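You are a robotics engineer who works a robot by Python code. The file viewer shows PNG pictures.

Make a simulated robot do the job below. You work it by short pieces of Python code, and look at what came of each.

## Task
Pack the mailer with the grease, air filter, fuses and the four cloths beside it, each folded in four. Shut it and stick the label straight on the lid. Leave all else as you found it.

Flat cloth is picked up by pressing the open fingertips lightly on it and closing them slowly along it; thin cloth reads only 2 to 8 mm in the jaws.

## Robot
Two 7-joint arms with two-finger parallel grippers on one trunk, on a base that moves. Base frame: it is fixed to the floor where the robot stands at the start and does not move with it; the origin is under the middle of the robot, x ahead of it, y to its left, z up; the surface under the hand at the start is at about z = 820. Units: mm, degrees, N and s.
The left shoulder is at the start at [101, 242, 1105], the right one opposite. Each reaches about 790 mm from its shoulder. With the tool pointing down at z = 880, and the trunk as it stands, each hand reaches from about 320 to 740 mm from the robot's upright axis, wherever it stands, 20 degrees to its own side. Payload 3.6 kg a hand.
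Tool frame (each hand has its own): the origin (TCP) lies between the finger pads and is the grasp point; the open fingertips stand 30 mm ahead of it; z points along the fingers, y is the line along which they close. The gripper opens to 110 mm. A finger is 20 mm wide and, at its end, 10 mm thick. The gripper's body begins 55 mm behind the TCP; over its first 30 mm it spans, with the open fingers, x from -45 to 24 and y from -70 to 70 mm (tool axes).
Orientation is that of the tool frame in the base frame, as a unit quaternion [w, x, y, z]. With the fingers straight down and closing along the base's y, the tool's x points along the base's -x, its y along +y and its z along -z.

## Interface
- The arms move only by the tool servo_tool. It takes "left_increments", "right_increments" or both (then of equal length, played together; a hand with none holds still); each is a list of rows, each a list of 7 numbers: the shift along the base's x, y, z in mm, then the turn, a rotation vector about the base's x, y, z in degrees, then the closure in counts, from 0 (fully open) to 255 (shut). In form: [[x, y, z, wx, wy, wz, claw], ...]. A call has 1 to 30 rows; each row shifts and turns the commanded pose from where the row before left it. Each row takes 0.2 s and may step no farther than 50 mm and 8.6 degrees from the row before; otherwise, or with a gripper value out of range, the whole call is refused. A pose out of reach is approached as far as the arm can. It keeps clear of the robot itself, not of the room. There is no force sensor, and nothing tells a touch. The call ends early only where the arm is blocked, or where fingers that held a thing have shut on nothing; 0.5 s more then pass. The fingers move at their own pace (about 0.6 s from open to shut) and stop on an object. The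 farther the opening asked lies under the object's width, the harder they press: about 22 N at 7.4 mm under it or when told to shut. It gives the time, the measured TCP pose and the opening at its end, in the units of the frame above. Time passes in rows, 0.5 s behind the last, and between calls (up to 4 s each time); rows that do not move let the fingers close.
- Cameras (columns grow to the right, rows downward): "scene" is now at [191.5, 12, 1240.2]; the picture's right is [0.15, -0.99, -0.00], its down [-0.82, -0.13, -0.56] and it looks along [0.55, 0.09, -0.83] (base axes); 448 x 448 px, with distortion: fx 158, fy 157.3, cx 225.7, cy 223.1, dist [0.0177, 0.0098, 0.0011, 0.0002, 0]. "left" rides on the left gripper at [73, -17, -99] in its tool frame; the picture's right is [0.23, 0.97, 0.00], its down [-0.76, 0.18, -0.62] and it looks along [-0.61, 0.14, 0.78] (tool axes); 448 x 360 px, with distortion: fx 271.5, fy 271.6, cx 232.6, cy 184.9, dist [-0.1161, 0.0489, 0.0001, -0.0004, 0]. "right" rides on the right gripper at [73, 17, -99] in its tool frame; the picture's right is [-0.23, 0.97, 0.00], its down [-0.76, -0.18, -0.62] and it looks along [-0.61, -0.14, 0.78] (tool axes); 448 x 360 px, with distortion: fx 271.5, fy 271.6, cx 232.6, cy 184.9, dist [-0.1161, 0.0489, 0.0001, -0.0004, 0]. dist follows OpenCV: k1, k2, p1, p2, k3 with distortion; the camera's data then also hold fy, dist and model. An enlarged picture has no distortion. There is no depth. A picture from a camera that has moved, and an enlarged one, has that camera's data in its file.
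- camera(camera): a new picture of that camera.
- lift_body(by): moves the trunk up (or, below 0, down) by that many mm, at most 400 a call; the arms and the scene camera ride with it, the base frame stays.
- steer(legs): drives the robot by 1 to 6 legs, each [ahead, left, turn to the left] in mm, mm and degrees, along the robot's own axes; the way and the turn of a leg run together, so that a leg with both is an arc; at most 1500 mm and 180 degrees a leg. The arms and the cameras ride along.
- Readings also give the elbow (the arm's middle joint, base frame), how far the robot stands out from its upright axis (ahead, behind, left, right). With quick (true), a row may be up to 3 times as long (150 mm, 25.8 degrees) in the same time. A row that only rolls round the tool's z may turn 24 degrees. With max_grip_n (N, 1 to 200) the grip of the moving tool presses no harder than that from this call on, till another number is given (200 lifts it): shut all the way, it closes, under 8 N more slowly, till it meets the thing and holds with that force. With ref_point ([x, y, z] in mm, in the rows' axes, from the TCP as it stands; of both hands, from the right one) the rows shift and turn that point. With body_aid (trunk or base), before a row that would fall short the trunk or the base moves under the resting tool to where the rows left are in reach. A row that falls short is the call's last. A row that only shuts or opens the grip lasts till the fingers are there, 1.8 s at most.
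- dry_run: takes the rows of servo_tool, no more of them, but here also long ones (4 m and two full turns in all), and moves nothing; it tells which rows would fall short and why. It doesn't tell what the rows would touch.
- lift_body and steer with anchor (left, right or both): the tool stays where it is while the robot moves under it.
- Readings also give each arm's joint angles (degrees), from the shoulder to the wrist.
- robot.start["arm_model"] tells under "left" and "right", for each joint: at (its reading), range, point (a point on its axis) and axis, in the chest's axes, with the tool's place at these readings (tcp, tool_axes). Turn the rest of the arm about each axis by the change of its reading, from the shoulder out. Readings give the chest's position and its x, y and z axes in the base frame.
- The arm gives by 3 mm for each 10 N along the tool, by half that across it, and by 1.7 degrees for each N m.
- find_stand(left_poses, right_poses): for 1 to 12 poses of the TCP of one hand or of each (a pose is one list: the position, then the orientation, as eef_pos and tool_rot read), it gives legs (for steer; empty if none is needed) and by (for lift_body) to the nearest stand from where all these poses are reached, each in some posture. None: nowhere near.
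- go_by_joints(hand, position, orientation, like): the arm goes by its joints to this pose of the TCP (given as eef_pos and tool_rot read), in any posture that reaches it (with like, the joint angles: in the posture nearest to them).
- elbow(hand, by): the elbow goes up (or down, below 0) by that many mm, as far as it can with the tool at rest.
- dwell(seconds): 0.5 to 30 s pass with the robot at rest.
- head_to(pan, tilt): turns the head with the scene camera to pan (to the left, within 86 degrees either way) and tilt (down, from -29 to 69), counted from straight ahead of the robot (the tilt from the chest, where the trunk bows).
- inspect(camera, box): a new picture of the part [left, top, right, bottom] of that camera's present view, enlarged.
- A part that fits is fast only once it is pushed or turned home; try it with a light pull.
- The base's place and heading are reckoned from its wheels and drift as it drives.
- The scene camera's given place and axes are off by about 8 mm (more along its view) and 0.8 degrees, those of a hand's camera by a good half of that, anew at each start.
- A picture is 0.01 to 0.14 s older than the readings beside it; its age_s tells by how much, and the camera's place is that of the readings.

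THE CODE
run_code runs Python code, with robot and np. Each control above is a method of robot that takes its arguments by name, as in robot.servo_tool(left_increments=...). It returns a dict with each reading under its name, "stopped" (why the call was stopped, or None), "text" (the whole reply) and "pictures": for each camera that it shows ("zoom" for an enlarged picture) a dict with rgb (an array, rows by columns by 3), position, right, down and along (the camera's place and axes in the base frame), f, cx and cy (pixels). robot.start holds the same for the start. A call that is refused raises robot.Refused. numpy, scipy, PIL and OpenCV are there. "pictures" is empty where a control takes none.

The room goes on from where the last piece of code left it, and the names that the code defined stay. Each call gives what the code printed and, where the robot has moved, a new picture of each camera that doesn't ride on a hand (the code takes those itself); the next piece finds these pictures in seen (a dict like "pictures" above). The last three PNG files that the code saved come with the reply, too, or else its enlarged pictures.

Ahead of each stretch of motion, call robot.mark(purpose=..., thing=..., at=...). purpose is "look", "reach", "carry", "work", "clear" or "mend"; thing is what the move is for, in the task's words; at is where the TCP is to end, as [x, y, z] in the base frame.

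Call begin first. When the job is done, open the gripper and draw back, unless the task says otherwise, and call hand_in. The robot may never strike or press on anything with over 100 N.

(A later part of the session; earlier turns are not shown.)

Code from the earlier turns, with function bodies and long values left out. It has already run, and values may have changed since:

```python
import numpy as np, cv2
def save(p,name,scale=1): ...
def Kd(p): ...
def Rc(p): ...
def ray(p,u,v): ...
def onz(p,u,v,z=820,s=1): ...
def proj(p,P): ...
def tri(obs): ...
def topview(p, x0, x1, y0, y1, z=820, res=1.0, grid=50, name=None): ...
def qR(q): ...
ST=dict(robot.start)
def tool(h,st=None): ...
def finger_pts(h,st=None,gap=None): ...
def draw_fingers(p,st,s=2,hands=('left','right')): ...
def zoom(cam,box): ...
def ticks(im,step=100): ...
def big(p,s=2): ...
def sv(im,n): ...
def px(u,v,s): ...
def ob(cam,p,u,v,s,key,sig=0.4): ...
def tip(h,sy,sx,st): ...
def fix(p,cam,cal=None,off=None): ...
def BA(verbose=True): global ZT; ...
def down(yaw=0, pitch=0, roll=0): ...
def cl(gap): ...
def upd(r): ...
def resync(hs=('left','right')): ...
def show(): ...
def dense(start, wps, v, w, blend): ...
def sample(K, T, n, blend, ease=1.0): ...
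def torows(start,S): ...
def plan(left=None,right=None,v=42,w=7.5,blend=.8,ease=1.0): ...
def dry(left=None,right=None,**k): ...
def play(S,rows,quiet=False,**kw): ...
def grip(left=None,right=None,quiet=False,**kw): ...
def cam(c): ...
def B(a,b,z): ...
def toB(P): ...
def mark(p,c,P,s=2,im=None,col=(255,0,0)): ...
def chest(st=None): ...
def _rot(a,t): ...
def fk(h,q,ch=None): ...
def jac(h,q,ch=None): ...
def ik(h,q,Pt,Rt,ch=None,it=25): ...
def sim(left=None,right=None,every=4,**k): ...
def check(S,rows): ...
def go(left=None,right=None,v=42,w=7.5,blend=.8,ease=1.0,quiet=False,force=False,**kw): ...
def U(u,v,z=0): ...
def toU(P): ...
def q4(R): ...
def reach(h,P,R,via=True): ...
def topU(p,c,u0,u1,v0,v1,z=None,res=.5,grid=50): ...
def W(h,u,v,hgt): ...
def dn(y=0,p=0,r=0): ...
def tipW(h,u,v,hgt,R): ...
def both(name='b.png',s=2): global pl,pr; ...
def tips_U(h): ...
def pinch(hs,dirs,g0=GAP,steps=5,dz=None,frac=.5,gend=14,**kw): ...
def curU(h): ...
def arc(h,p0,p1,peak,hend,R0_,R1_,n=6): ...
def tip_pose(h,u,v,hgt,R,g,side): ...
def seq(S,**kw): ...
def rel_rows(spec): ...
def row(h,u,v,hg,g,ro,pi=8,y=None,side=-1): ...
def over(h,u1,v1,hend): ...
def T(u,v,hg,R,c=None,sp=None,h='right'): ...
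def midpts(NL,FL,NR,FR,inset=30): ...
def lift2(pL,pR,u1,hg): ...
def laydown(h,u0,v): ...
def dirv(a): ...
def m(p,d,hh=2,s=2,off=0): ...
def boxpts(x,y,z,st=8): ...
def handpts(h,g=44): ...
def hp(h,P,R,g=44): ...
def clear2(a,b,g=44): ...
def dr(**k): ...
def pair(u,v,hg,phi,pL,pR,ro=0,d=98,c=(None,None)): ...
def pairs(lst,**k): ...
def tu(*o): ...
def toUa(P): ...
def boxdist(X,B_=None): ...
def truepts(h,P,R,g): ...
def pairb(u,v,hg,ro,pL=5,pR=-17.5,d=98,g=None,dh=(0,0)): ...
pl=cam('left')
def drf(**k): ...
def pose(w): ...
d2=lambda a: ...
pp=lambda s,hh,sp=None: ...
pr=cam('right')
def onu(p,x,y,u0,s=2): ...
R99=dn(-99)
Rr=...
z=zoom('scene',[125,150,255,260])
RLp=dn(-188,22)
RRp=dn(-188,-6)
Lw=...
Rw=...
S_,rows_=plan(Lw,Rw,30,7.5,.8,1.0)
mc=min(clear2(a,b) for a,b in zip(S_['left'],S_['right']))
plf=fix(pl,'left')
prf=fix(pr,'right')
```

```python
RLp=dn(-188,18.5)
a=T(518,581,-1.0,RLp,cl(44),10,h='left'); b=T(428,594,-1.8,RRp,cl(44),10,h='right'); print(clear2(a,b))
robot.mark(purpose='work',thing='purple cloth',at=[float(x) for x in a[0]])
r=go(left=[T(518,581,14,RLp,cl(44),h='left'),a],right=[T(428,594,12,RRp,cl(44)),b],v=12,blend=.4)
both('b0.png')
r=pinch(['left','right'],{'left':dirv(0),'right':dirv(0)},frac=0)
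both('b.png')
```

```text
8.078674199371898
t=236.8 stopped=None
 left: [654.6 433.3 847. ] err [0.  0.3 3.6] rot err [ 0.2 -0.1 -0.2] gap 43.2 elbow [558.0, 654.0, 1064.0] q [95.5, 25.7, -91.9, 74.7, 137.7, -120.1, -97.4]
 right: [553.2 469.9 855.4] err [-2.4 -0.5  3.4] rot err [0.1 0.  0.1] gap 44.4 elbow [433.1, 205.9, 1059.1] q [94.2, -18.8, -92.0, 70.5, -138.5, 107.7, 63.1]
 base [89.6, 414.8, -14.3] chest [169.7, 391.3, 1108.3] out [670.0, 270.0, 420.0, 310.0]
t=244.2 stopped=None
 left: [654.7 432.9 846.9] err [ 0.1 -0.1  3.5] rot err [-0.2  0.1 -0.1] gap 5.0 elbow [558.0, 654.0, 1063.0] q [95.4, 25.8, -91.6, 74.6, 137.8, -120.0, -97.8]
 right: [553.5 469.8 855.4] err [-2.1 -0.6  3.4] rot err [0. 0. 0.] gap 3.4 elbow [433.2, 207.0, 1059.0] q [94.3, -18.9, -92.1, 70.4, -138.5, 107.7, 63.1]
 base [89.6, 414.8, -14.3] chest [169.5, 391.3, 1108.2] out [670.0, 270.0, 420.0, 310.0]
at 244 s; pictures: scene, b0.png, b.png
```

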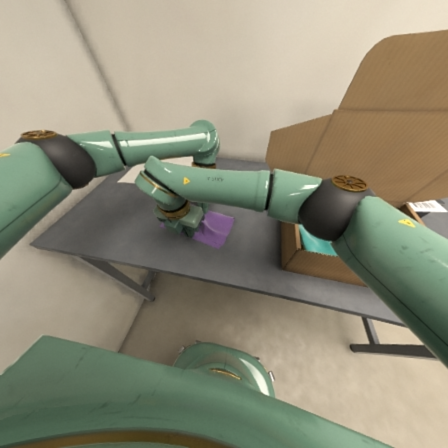

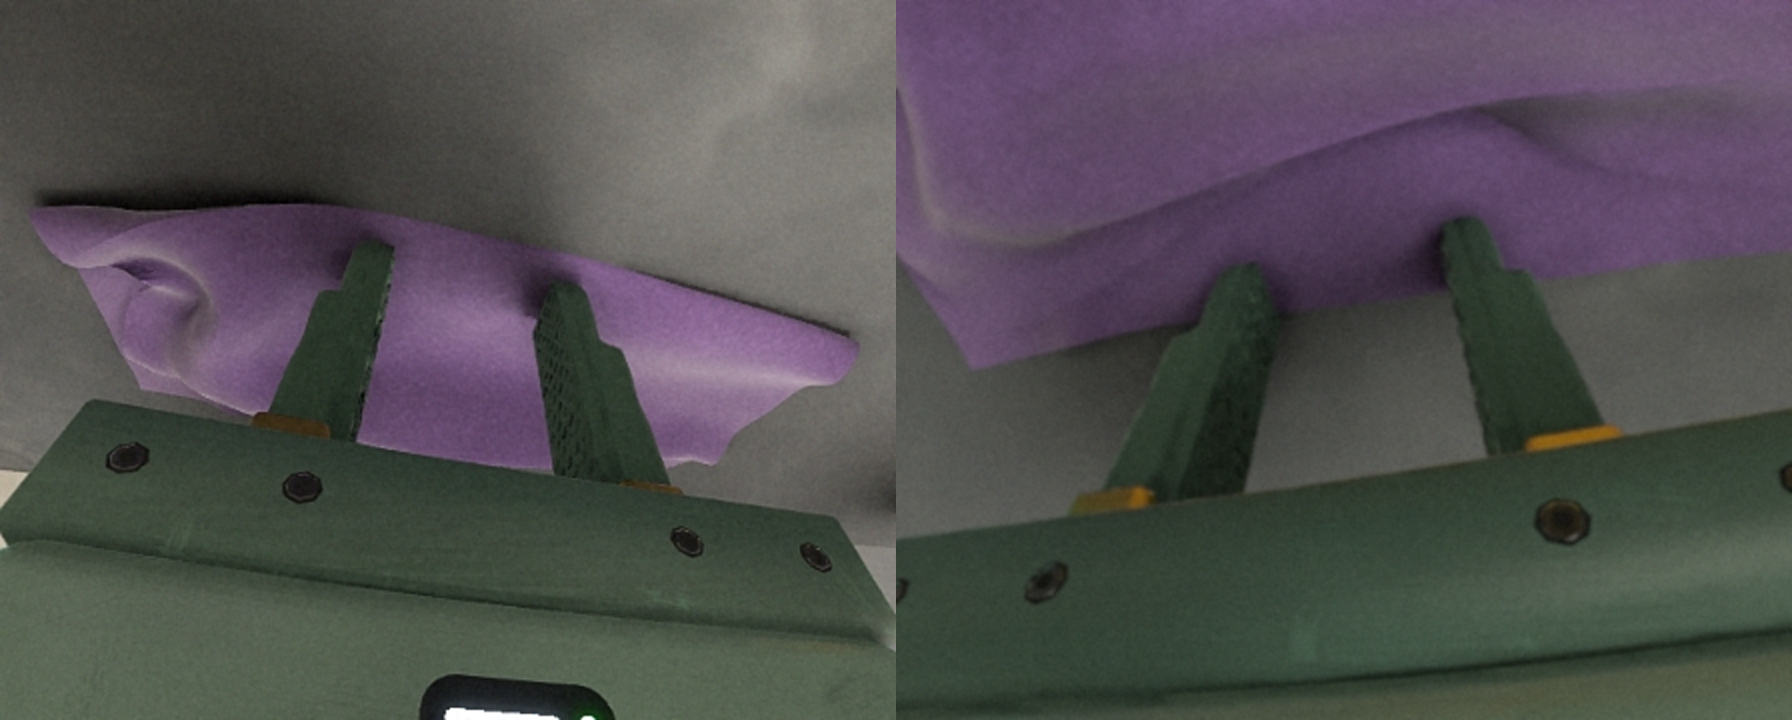

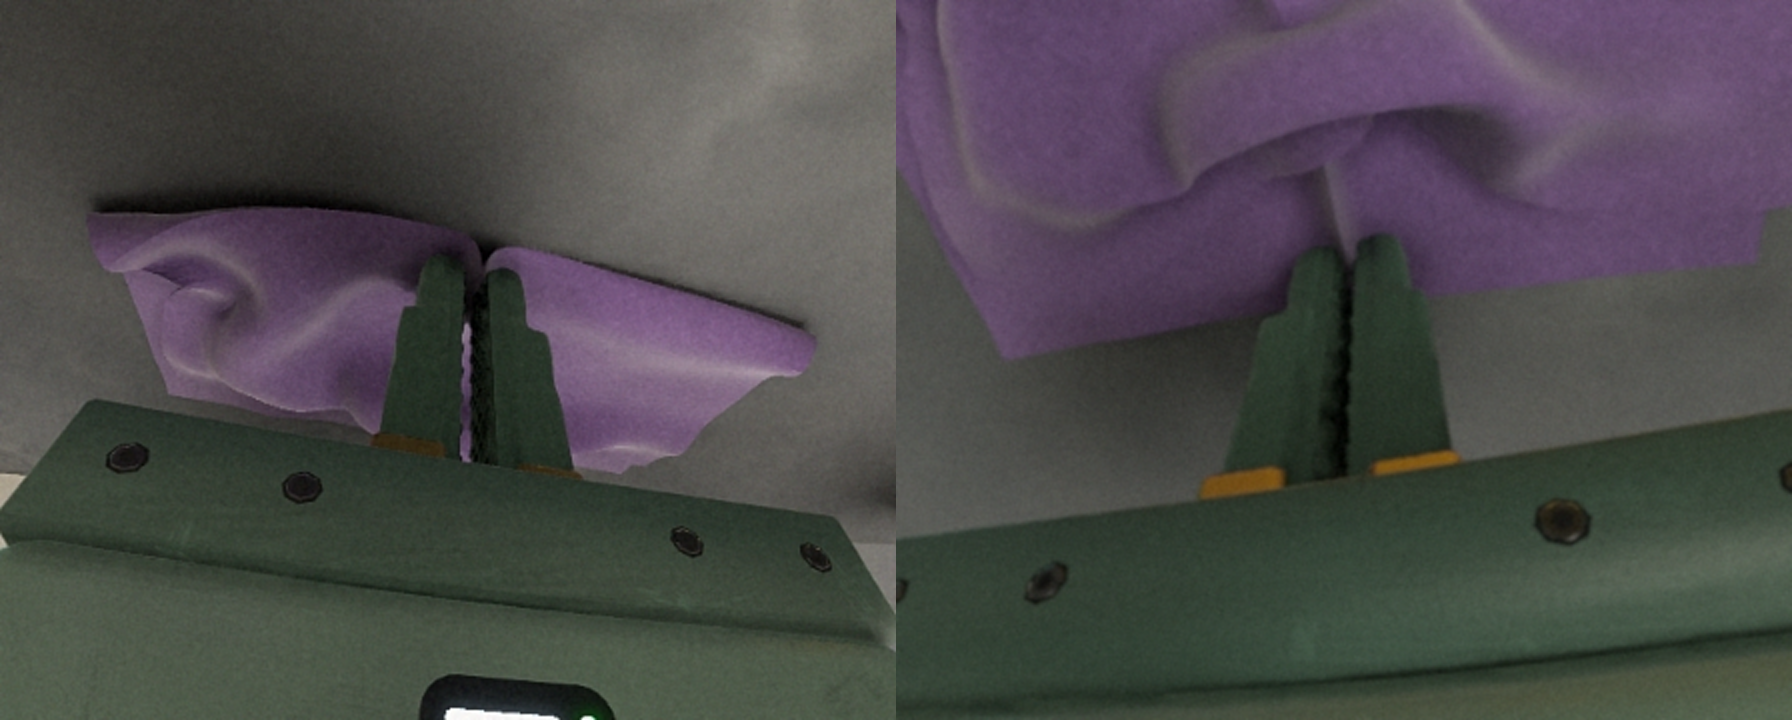

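```python
lst=[(472,586,45,-7,18.5,-6.5),(468,572,115,8,16,-9),(462,535,180,42,12,-13),(460,490,222,72,9,-16)]
L,Rr=pairs(lst,d=91)
print([round(float(clear2(a,b,4)),1) for a,b in zip(L,Rr)])
robot.mark(purpose='carry',thing='purple cloth',at=[float(x) for x in pairb(480,215,215,0)[0][0]])
r=go(left=L,right=Rr,v=30)
z=zoom('scene',[150,130,270,250]); sv(big(z,2),'z.png'); both('b.png')
```

```text
[9.1, 10.0, 11.9, 12.3]
t=247.5 stopped=None
 left: [ 594.1  405.9 1069.2] err [0.1 0.8 1.6] rot err [ 0.1  0.2 -0.1] gap 4.6 elbow [517.0, 705.0, 1243.0] q [134.6, 33.4, -104.3, 98.6, 154.3, -101.3, -14.9]
 right: [ 533.5  314.  1076.6] err [-1.9 -1.   1.8] rot err [0.1 0.2 0.2] gap 1.9 elbow [396.0, 12.0, 1184.0] q [116.9, 17.9, -77.4, 101.6, -110.9, 106.5, -19.6]
 base [89.7, 414.9, -14.3] chest [169.7, 391.3, 1108.9] out [550.0, 270.0, 460.0, 370.0]
at 248 s; pictures: scene, z.png, b.png
```

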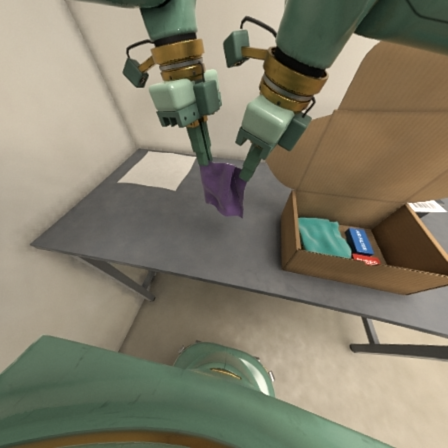

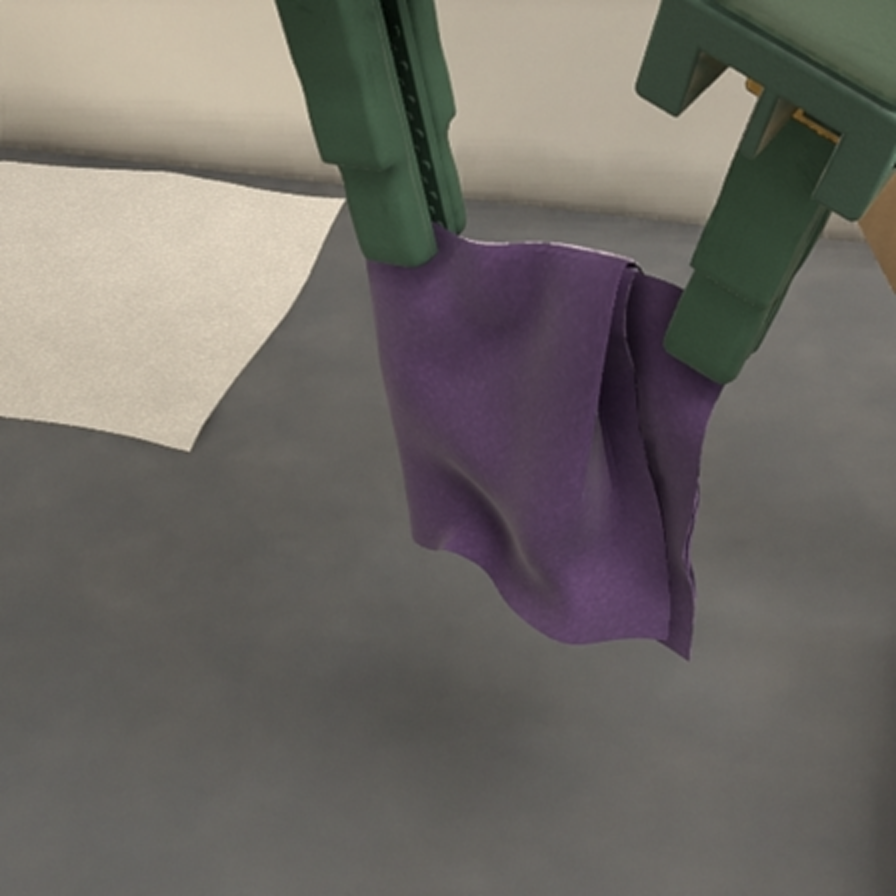

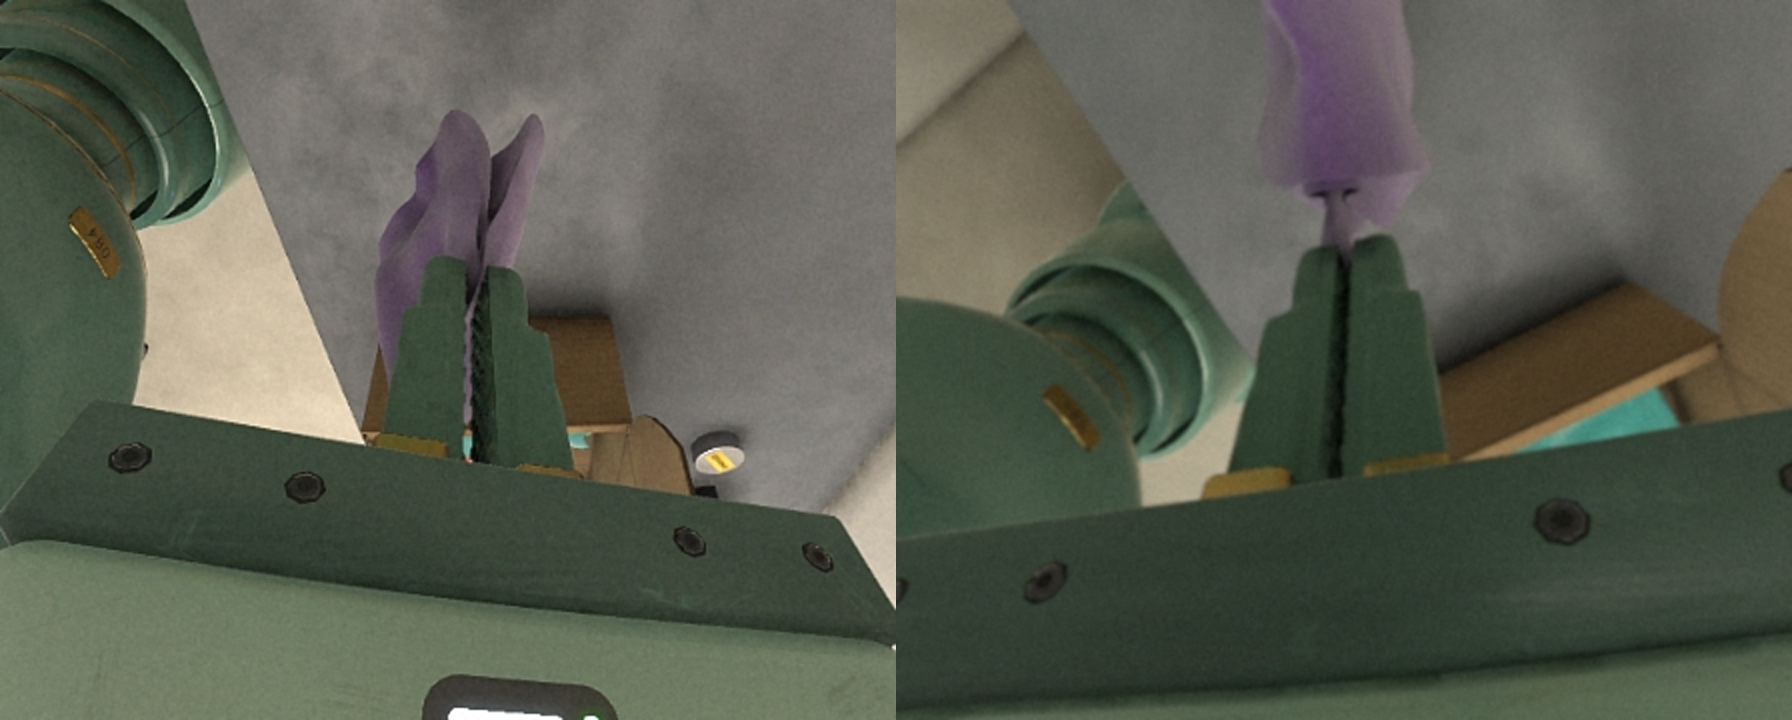

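```python
zt1=zoom('left',[325,195,395,265]); sv(big(zt1,2),'zt.png')
lst=[(462,405,245,90,7,-18),(462,300,245,90,6,-19),(460,232,240,90,6,-19),(440,217,185,90,6,-19)]
L,Rr=pairs(lst,d=91)
print([round(float(clear2(a,b,4)),1) for a,b in zip(L,Rr)])
r=go(left=L,right=Rr,v=32)
z=zoom('scene',[280,150,420,270]); sv(big(z,2),'z.png'); both('b.png')
```

```text
[11.8, 11.6, 11.6, 11.6]
t=255.3 stopped=None
 left: [ 492.5  150.4 1032.6] err [-0.3  0.4  1.8] rot err [-0.2  0.1  0.1] gap 4.6 elbow [496.9, 460.0, 1208.0] q [123.4, -12.1, -92.7, 69.0, 143.8, -102.0, 22.8]
 right: [ 461.9   46.2 1039.4] err [-2.2 -1.   2. ] rot err [-0.   0.1  0.1] gap 1.9 elbow [203.9, -149.0, 1139.1] q [114.2, 65.9, -81.6, 113.7, -101.5, 110.2, -74.7]
 base [89.6, 414.8, -14.3] chest [169.4, 391.1, 1109.4] out [510.0, 270.0, 300.0, 580.0]
at 256 s; pictures: scene, zt.png, z.png, b.png
```

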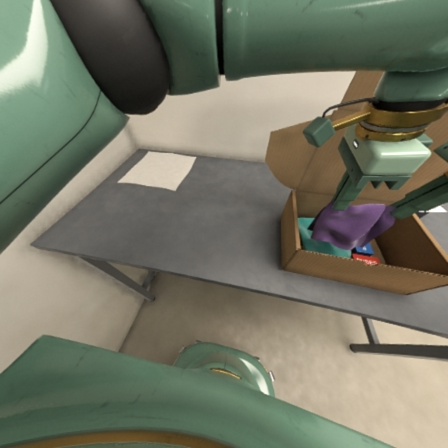

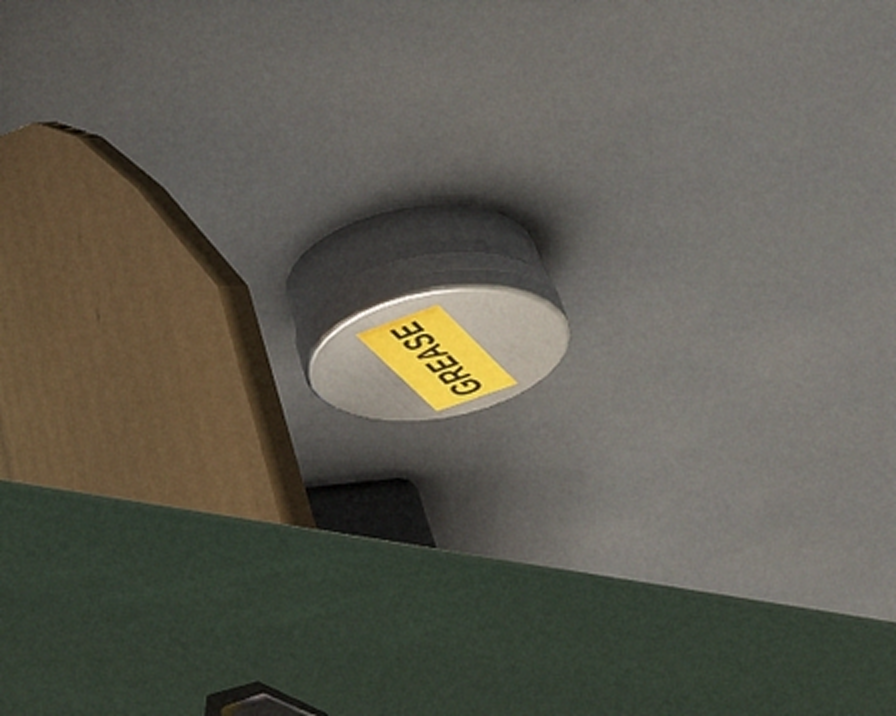

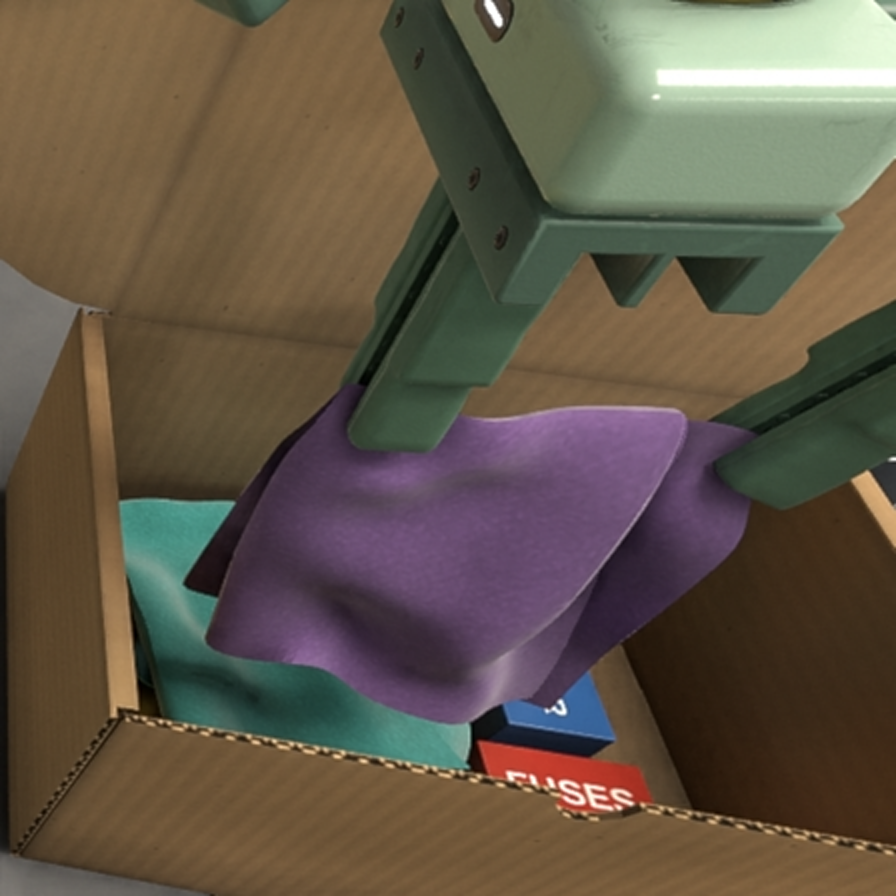

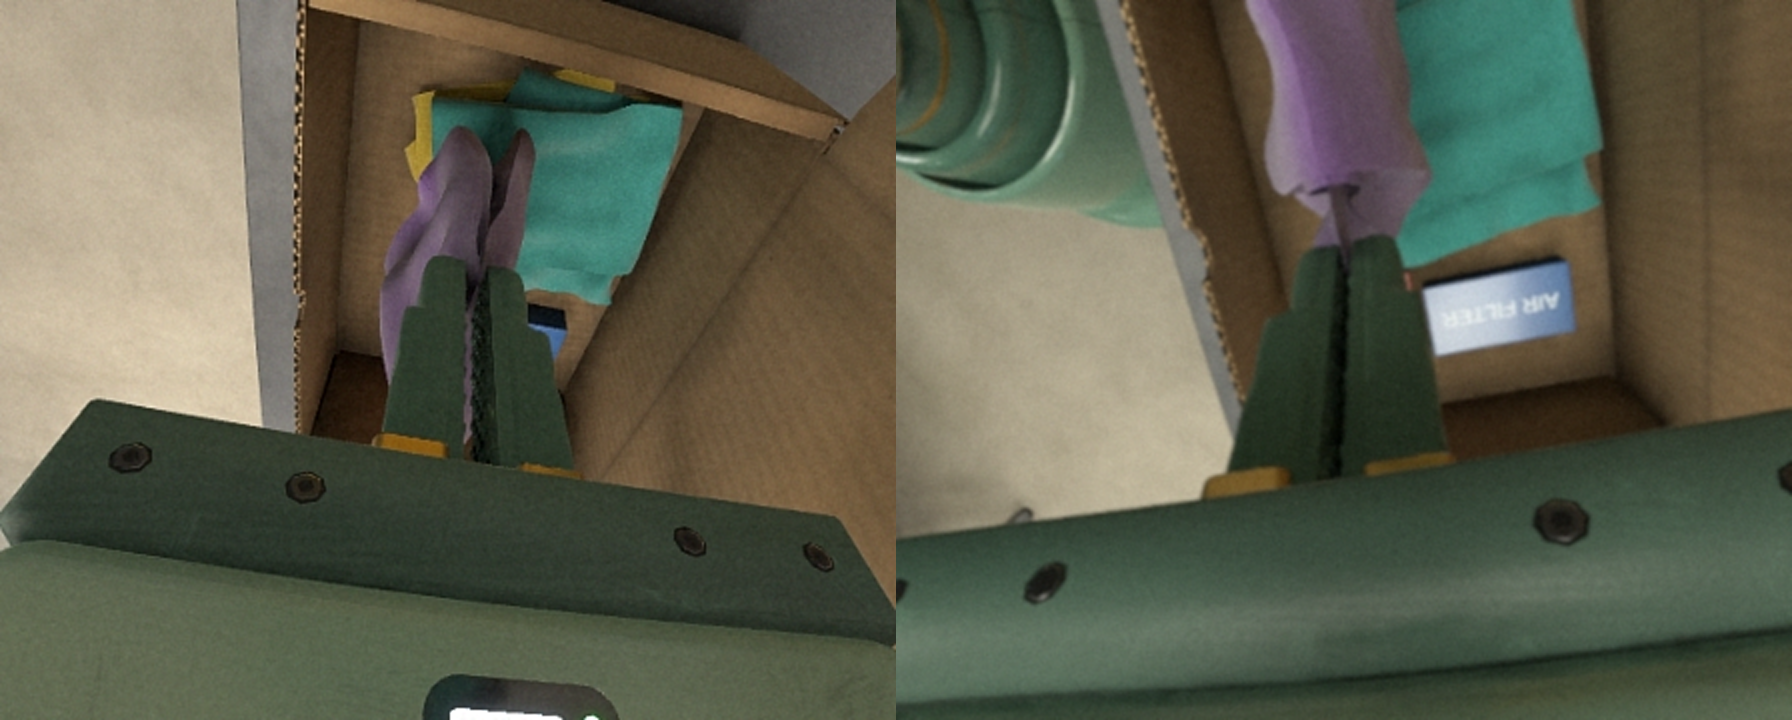

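```python
zf=fix(z,'scene'); prf=fix(pr,'right'); plf=fix(pl,'left')
print('near crease corner',tu((zf,208,642,2),(plf,460,128,2)))
print('far crease corner',tu((zf,186,585,2),(plf,524,130,2)))
print('near belly',tu((zf,450,722,2),(plf,385,275,2)))
print('teal FRt',tu((plf,631,273,2),(prf,1602-896,148,2)),'teal FRb',tu((plf,610,304,2),(prf,1598-896,208,2)))
print(tips_U('left'),tips_U('right'))
```

```text
near crease corner (array([431., 268.,  79.]), [0.3, 0.3])
far crease corner (array([458., 272.,  76.]), [0.6, 0.6])
near belly (array([410., 193.,  86.]), [1.6, 1.6])
teal FRt (array([556., 187.,  26.]), [1.9, 1.9]) teal FRb (array([554., 157.,  21.]), [3.0, 3.0])
[[ 437.3  262.7 1006.2]
 [ 441.9  262.7 1006.2]] [[ 437.1  169.9 1008. ]
 [ 439.   169.9 1008. ]]
at 256 s; pictures: none, as the robot has not moved
```

```python
kw=dict(pL=6,pR=-19,d=91)
lay=[(420,215,150,0),(416,215,129,0),(442,215,123,5),(488,215,80,19),(531,215,29,28)]
PP=[pairb(*a,**kw) for a in lay]; L=[p[0] for p in PP]; Rr=[p[1] for p in PP]
print(min(boxdist(truepts('left',a[0],a[1],4))[0] for a in L),min(boxdist(truepts('right',a[0],a[1],4))[0] for a in Rr))
robot.mark(purpose='carry',thing='purple cloth',at=[float(x) for x in L[-1][0]])
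r=go(left=L,right=Rr,v=20,blend=.6)
pr0=cam('right'); z0=zoom('scene',[270,170,410,290]); sv(big(z0,2),'z0.png')
robot.mark(purpose='clear',thing='purple cloth',at=[float(x) for x in pairb(465,230,170,0)[0][0]])
S={'left':[],'right':[]}
for a in [(531,215,25,28,12),(531,215,24,28,18),(531,215,24,28,18),(528,215,32,28,18),(520,215,52,27,18),(507,215,82,22,18),(492,216,112,15,18),(477,220,143,7,18),(467,226,164,2,18),(465,230,172,0,18)]:
    l_,r_=pairb(*a[:4],g=a[4],**kw); S['left'].append(l_); S['right'].append(r_)
r=seq(S)
z=zoom('scene',[270,180,400,290]); sv(big(z,2),'z.png'); both('b.png')
```

```text
11.3 15.7
t=259.3 stopped=None
 left: [567.1 128.8 872.7] err [ 0.2 -0.4  1.4] rot err [ 0.2  0.3 -0.2] gap 4.6 elbow [506.0, 444.9, 1129.8] q [109.9, -14.8, -110.5, 74.3, 94.8, -76.9, 27.4]
 right: [536.6  25.1 878.9] err [-2.3 -1.1  0.9] rot err [ 0.1 -0.1 -0.1] gap 1.9 elbow [187.0, -153.0, 1071.2] q [87.9, 69.1, -85.0, 118.1, -124.4, 60.8, -58.7]
 base [89.6, 414.8, -14.3] chest [169.8, 391.0, 1108.6] out [560.0, 270.0, 310.0, 590.0]
t=261.8 stopped=None
 left: [ 528.3  153.9 1019.7] err [ 0.3 -0.6  1.9] rot err [-0.3  0.   0.1] gap 17.6 elbow [505.0, 462.0, 1190.9] q [120.4, -11.2, -92.8, 64.3, 141.9, -103.5, 18.1]
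 right: [ 496.8   50.5 1025.8] err [-2.5 -1.2  1.4] rot err [-0.1 -0.   0.1] gap 18.0 elbow [233.0, -141.0, 1135.9] q [112.7, 60.7, -83.0, 107.7, -102.5, 107.7, -75.0]
 base [89.6, 414.8, -14.3] chest [170.2, 391.0, 1107.6] out [540.0, 270.0, 300.0, 570.0]
at 262 s; pictures: scene, z0.png, z.png, b.png
```

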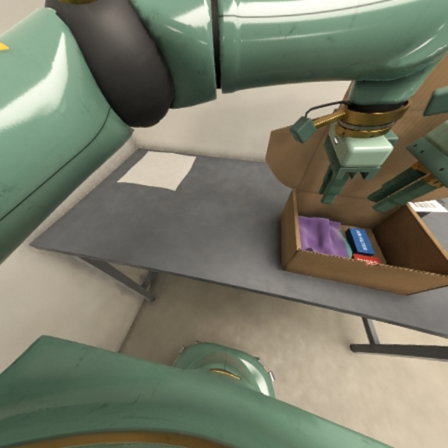

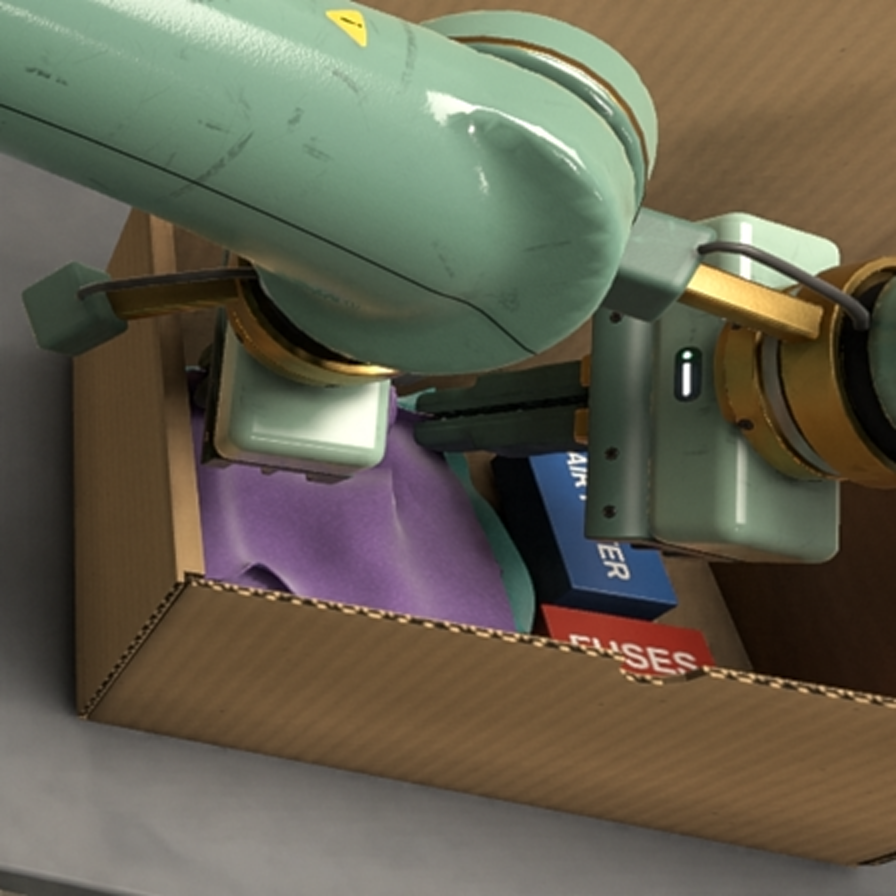

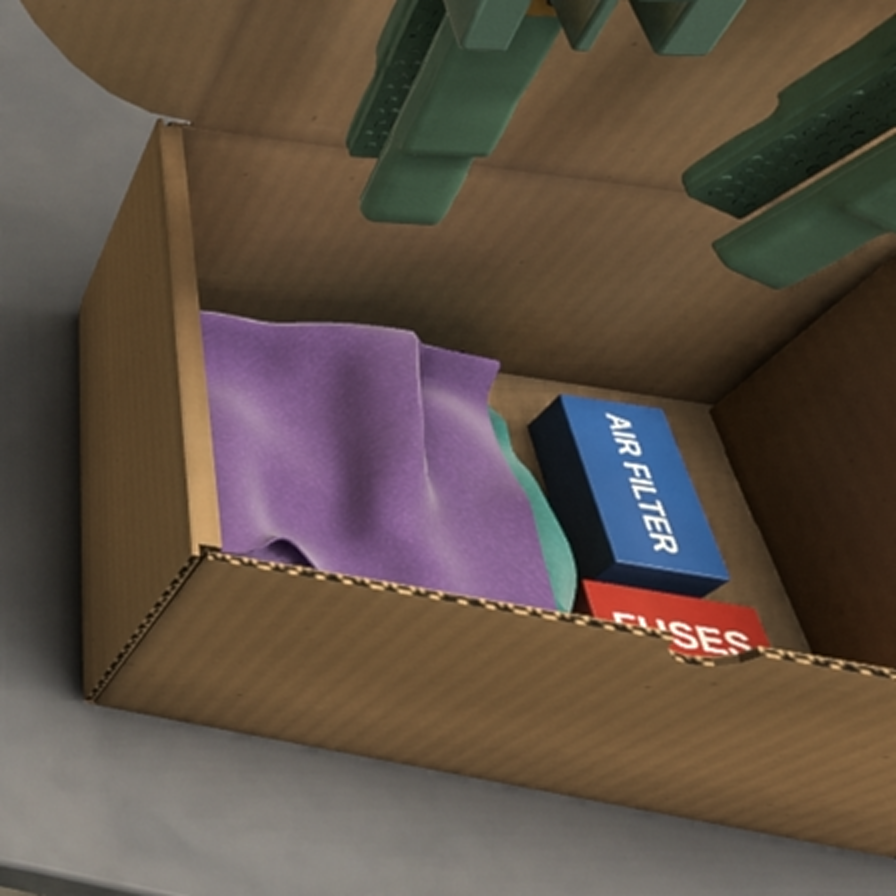

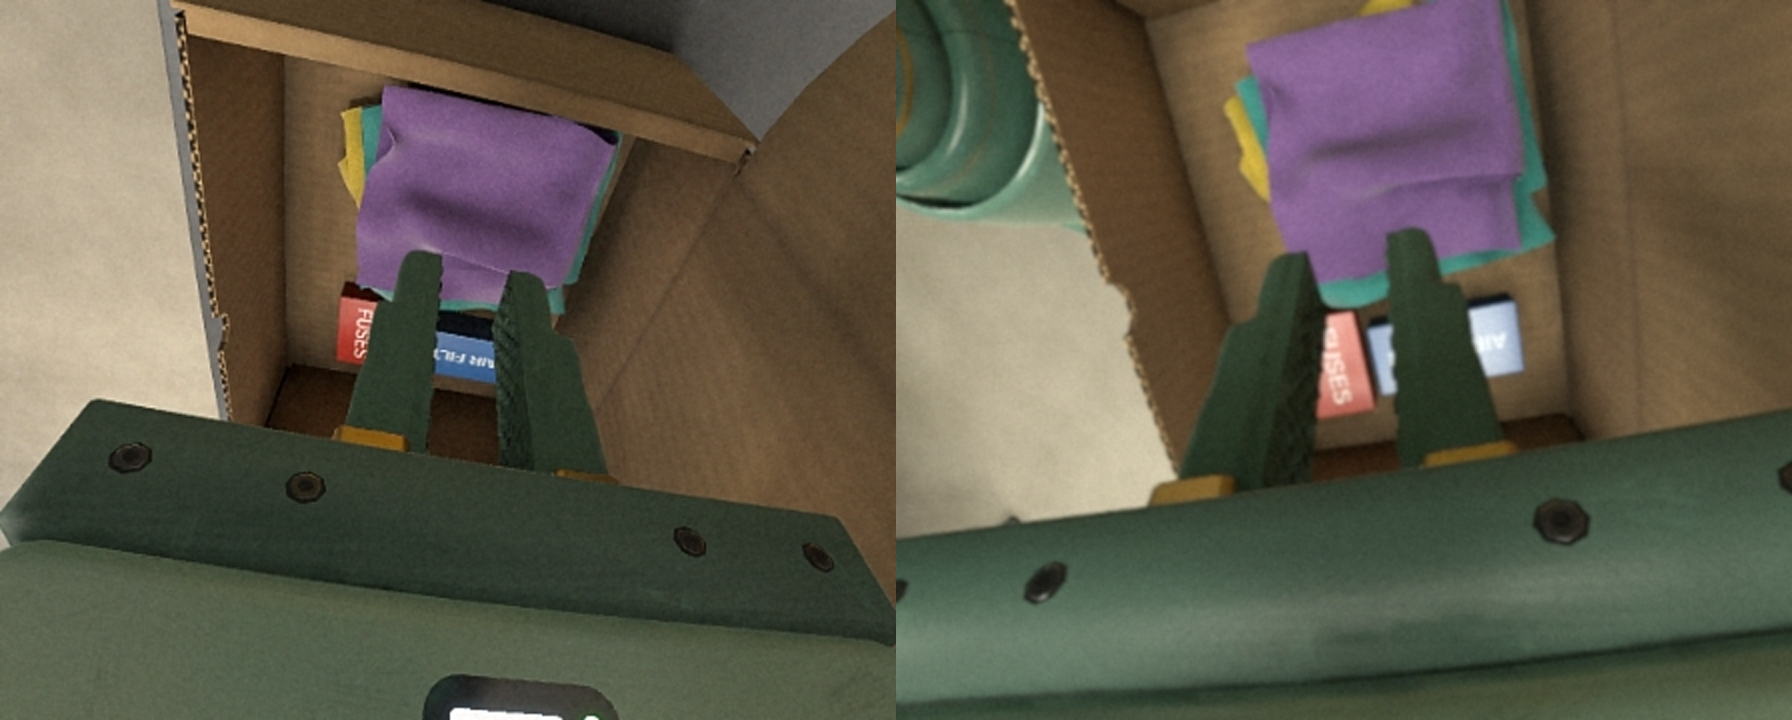

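```python
z=zoom('scene',[105,130,255,220]); zf=fix(z,'scene'); m(zf,dict(NR=(416,541),NL=(71,491),FL=(257,307),FR=(541,338)),hh=1)
RW=dn(-135); g=cl(56)
P0=np.array([649.,762.]); P1_=P0+np.array([-194,-255])
L=[T(468,420,178,dn(-100,2),g,h='left'),T(560,640,115,dn(-125),g,h='left'),T(P0[0]-3,P0[1]-3,28,RW,g,h='left'),T(*P0,6,RW,g,12,h='left'),T(*P0,-2.8,RW,g,8,h='left')]
sim(left=L)
robot.mark(purpose='reach',thing='white cloth',at=[float(x) for x in L[-1][0]])
r=go(left=L,v=42,blend=.6)
pl=cam('left'); sv(big(pl,2),'l.png')
```

```text
NR [609. 720.]; NL [608. 968.]; FL [855. 965.]; FR [859. 719.]; 
l 3 [ 559.  287. 1022.] q [ 121.   12.  -93.   90.  143. -108.   13.] elb [ 545.  582. 1199.] err 0.2
l 7 [650. 416. 983.] q [ 112.   32.  -89.   93.  137. -116.  -16.] elb [ 552.  688. 1145.] err 0.0
l 11 [751. 526. 922.] q [  99.   39.  -81.   75.  124. -117.  -55.] elb [ 544.  726. 1088.] err 0.0
l 15 [817. 580. 855.] q [  91.   33.  -75.   48.  112. -109.  -86.] elb [ 550.  692. 1054.] err 0.0
l 17 [817. 580. 843.] q [  90.   32.  -75.   47.  111. -107.  -87.] elb [ 550.  689. 1049.] err 0.0
t=265.6 stopped=None
 left: [817.1 579.9 845.2] err [-0.1 -0.   2. ] rot err [0.1 0.  0.1] gap 54.6 elbow [548.8, 689.9, 1050.0] q [90.3, 32.1, -75.0, 46.8, 110.8, -107.4, -86.9]
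 right: [ 497.3   50.3 1026.3] err [-2.  -1.4  1.9] rot err [ 0.  -0.1  0.1] gap 18.0 elbow [233.1, -141.0, 1136.9] q [112.5, 60.6, -83.1, 107.5, -102.6, 107.5, -75.2]
 base [89.6, 414.8, -14.3] chest [169.7, 391.5, 1109.2] out [720.0, 270.0, 450.0, 570.0]
at 266 s; pictures: scene, l.png
```

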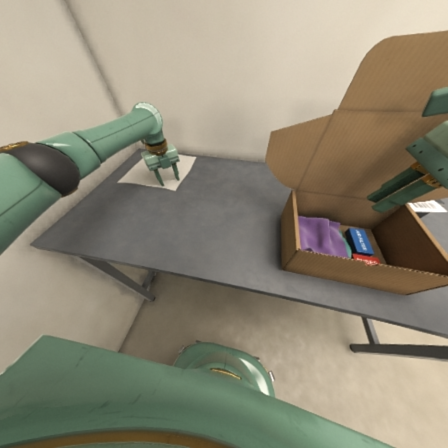

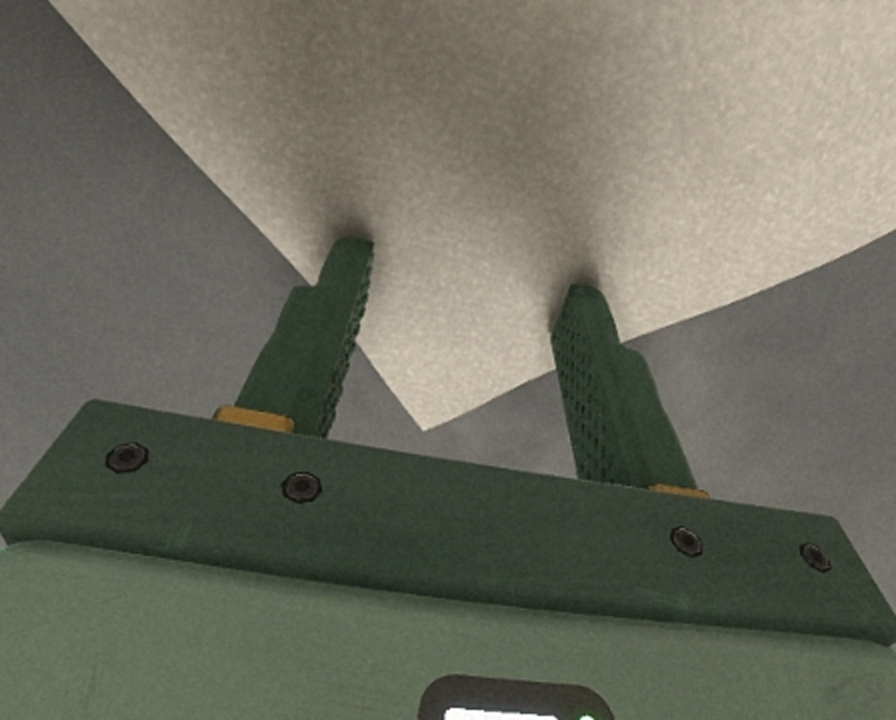

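```python
robot.mark(purpose='carry',thing='white cloth',at=[float(x) for x in W('left',*P1_,0)])
L=[T(*P0,-4.3,RW,g,8,h='left'),T(*(P0+(P1_-P0)*.06),-4.3,RW,g,14,h='left'),T(*P1_,-3.0,RW,g,24,h='left'),T(*P1_,-3.0,RW,g,8,h='left')]
r=go(left=L,v=24,blend=.3)
pl=cam('left'); sv(big(pl,2),'l.png'); z=zoom('scene',[115,140,265,260]); sv(topU(z,'scene',360,740,400,800,res=0.5),'t.png')
```

```text
t=269.2 stopped=None
 left: [566.9 381.1 845.9] err [0.4 0.8 2.9] rot err [ 0.4 -0.1 -0.1] gap 54.6 elbow [553.8, 669.1, 1054.0] q [93.1, 28.5, -90.6, 107.1, 113.8, -106.5, -22.0]
 right: [ 497.1   50.4 1026.3] err [-2.2 -1.3  1.9] rot err [ 0.  -0.1  0.1] gap 18.0 elbow [233.1, -141.0, 1136.9] q [112.6, 60.6, -83.0, 107.5, -102.6, 107.6, -75.2]
 base [89.6, 414.8, -14.3] chest [169.9, 391.5, 1108.3] out [540.0, 270.0, 420.0, 570.0]
at 269 s; pictures: scene, l.png, t.png
```

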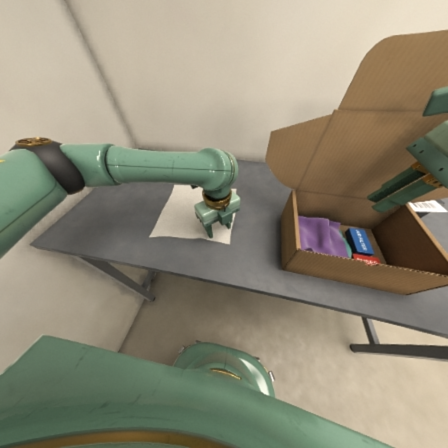

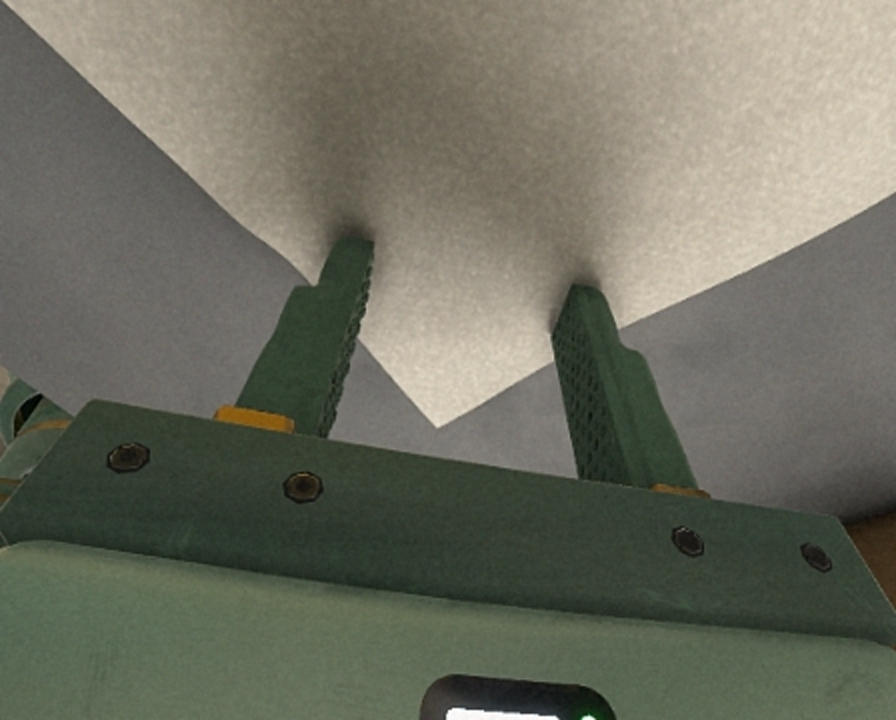

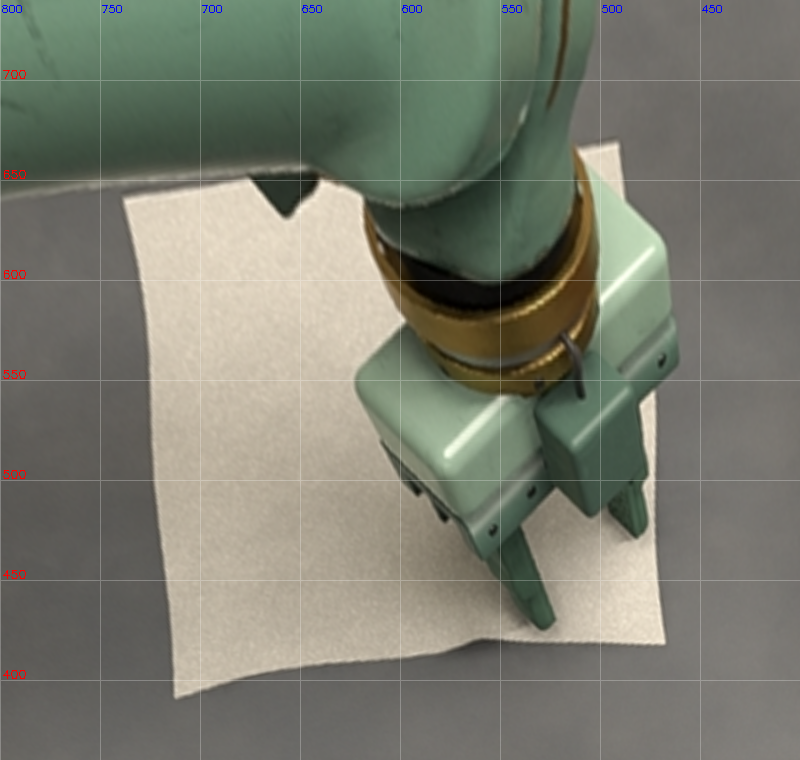

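```python
NR,NL,FL,FR=[np.array(x,float) for x in [(418,468),(391,713),(641,738),(668,491)]]
PR=(NR+FR)/2+9*d2(6)+22*d2(96); PL=(NL+FL)/2+9*d2(6)-22*d2(96); print(PR,PL)
R84=dn(-84); g=cl(44)
L=[T(*P1_,22,RW,cl(56),16,h='left'),T(490,610,70,dn(-108),g,h='left'),T(PL[0],PL[1]-3,35,R84,g,h='left'),T(*PL,8,R84,g,14,h='left'),T(*PL,-3.3,R84,g,8,h='left')]
Rr=[T(462,230,178,dn(-90,-14),g),T(468,420,165,dn(-88,-3),g),T(PR[0]-10,PR[1]-3,50,R84,g),T(*PR,10,R84,g,14),T(*PR,-2,R84,g,8)]
S_,rows_=plan(L,Rr,40,7.5,.6,1.0); mc=min(clear2(a,b) for a,b in zip(S_['left'],S_['right'])); print(mc); assert mc>10
print(min(boxdist(truepts('right',a[0],a[1],44))[0] for a in S_['right']))
robot.mark(purpose='reach',thing='white cloth',at=[float(x) for x in Rr[-1][0]])
r=go(left=L,right=Rr,v=40,blend=.6)
both('b0.png')
```

```text
[549.7 502.3] [527.3 704.6]
36.843489674438985
9.9
t=272.9 stopped=None
 left: [685.6 554.9 845.6] err [0.5 0.8 2.9] rot err [ 0.4 -0.1 -0.1] gap 44.4 elbow [514.0, 784.1, 1073.8] q [95.4, 51.2, -91.6, 95.5, 115.1, -100.2, -8.2]
 right: [651.8 350.  854.9] err [-2.1 -0.5  2.9] rot err [ 0.1  0.2 -0.2] gap 43.9 elbow [440.0, 156.0, 1086.0] q [100.6, -9.8, -99.3, 53.1, -116.3, 97.8, -63.2]
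 base [89.6, 414.8, -14.3] chest [169.8, 391.7, 1108.5] out [620.0, 270.0, 530.0, 300.0]
at 273 s; pictures: scene, b0.png
```

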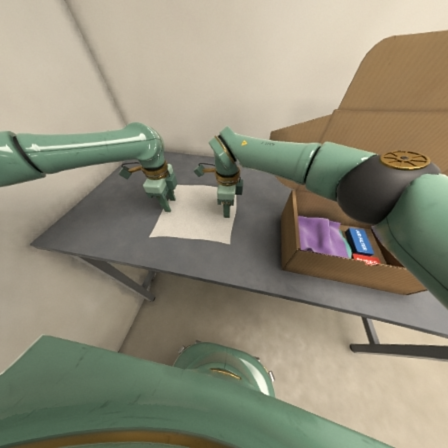

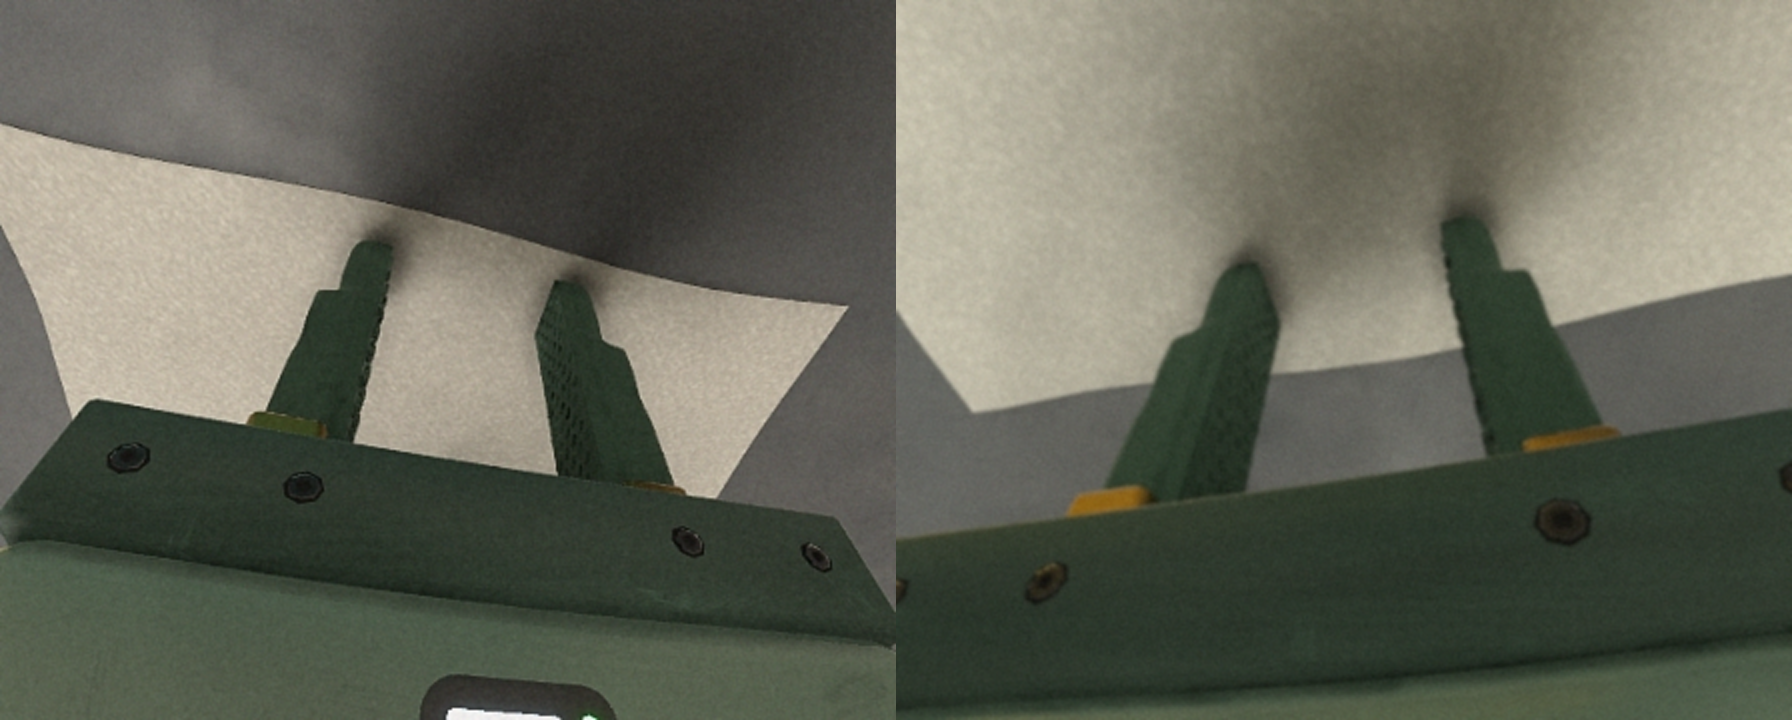

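```python
robot.mark(purpose='work',thing='white cloth',at=[float(x) for x in W('right',555,490,135)])
r=pinch(['left','right'],{'left':dirv(0),'right':dirv(0)},frac=0,dz={'left':-1,'right':-1.2})
gl,gr=ST['left']['gap'] if isinstance(ST.get('left'),dict) and 'gap' in ST['left'] else None, None
both('b0.png')
print({k:v for k,v in r.items() if 'open' in k.lower() or 'grip' in k.lower()})
```

```text
t=275.8 stopped=None
 left: [684.6 554.7 845.6] err [-0.5  0.6  3.9] rot err [-0.1  0.2 -0.2] gap 1.6 elbow [513.9, 784.9, 1073.9] q [95.2, 51.3, -91.4, 95.4, 115.4, -99.9, -8.6]
 right: [651.7 350.3 854.7] err [-2.2 -0.2  3.9] rot err [0.  0.2 0. ] gap 1.9 elbow [440.9, 157.0, 1086.0] q [100.6, -9.9, -99.4, 53.0, -116.3, 97.8, -63.3]
 base [89.6, 414.8, -14.3] chest [169.4, 391.6, 1108.4] out [620.0, 270.0, 530.0, 300.0]
{}
at 276 s; pictures: scene, b0.png
```

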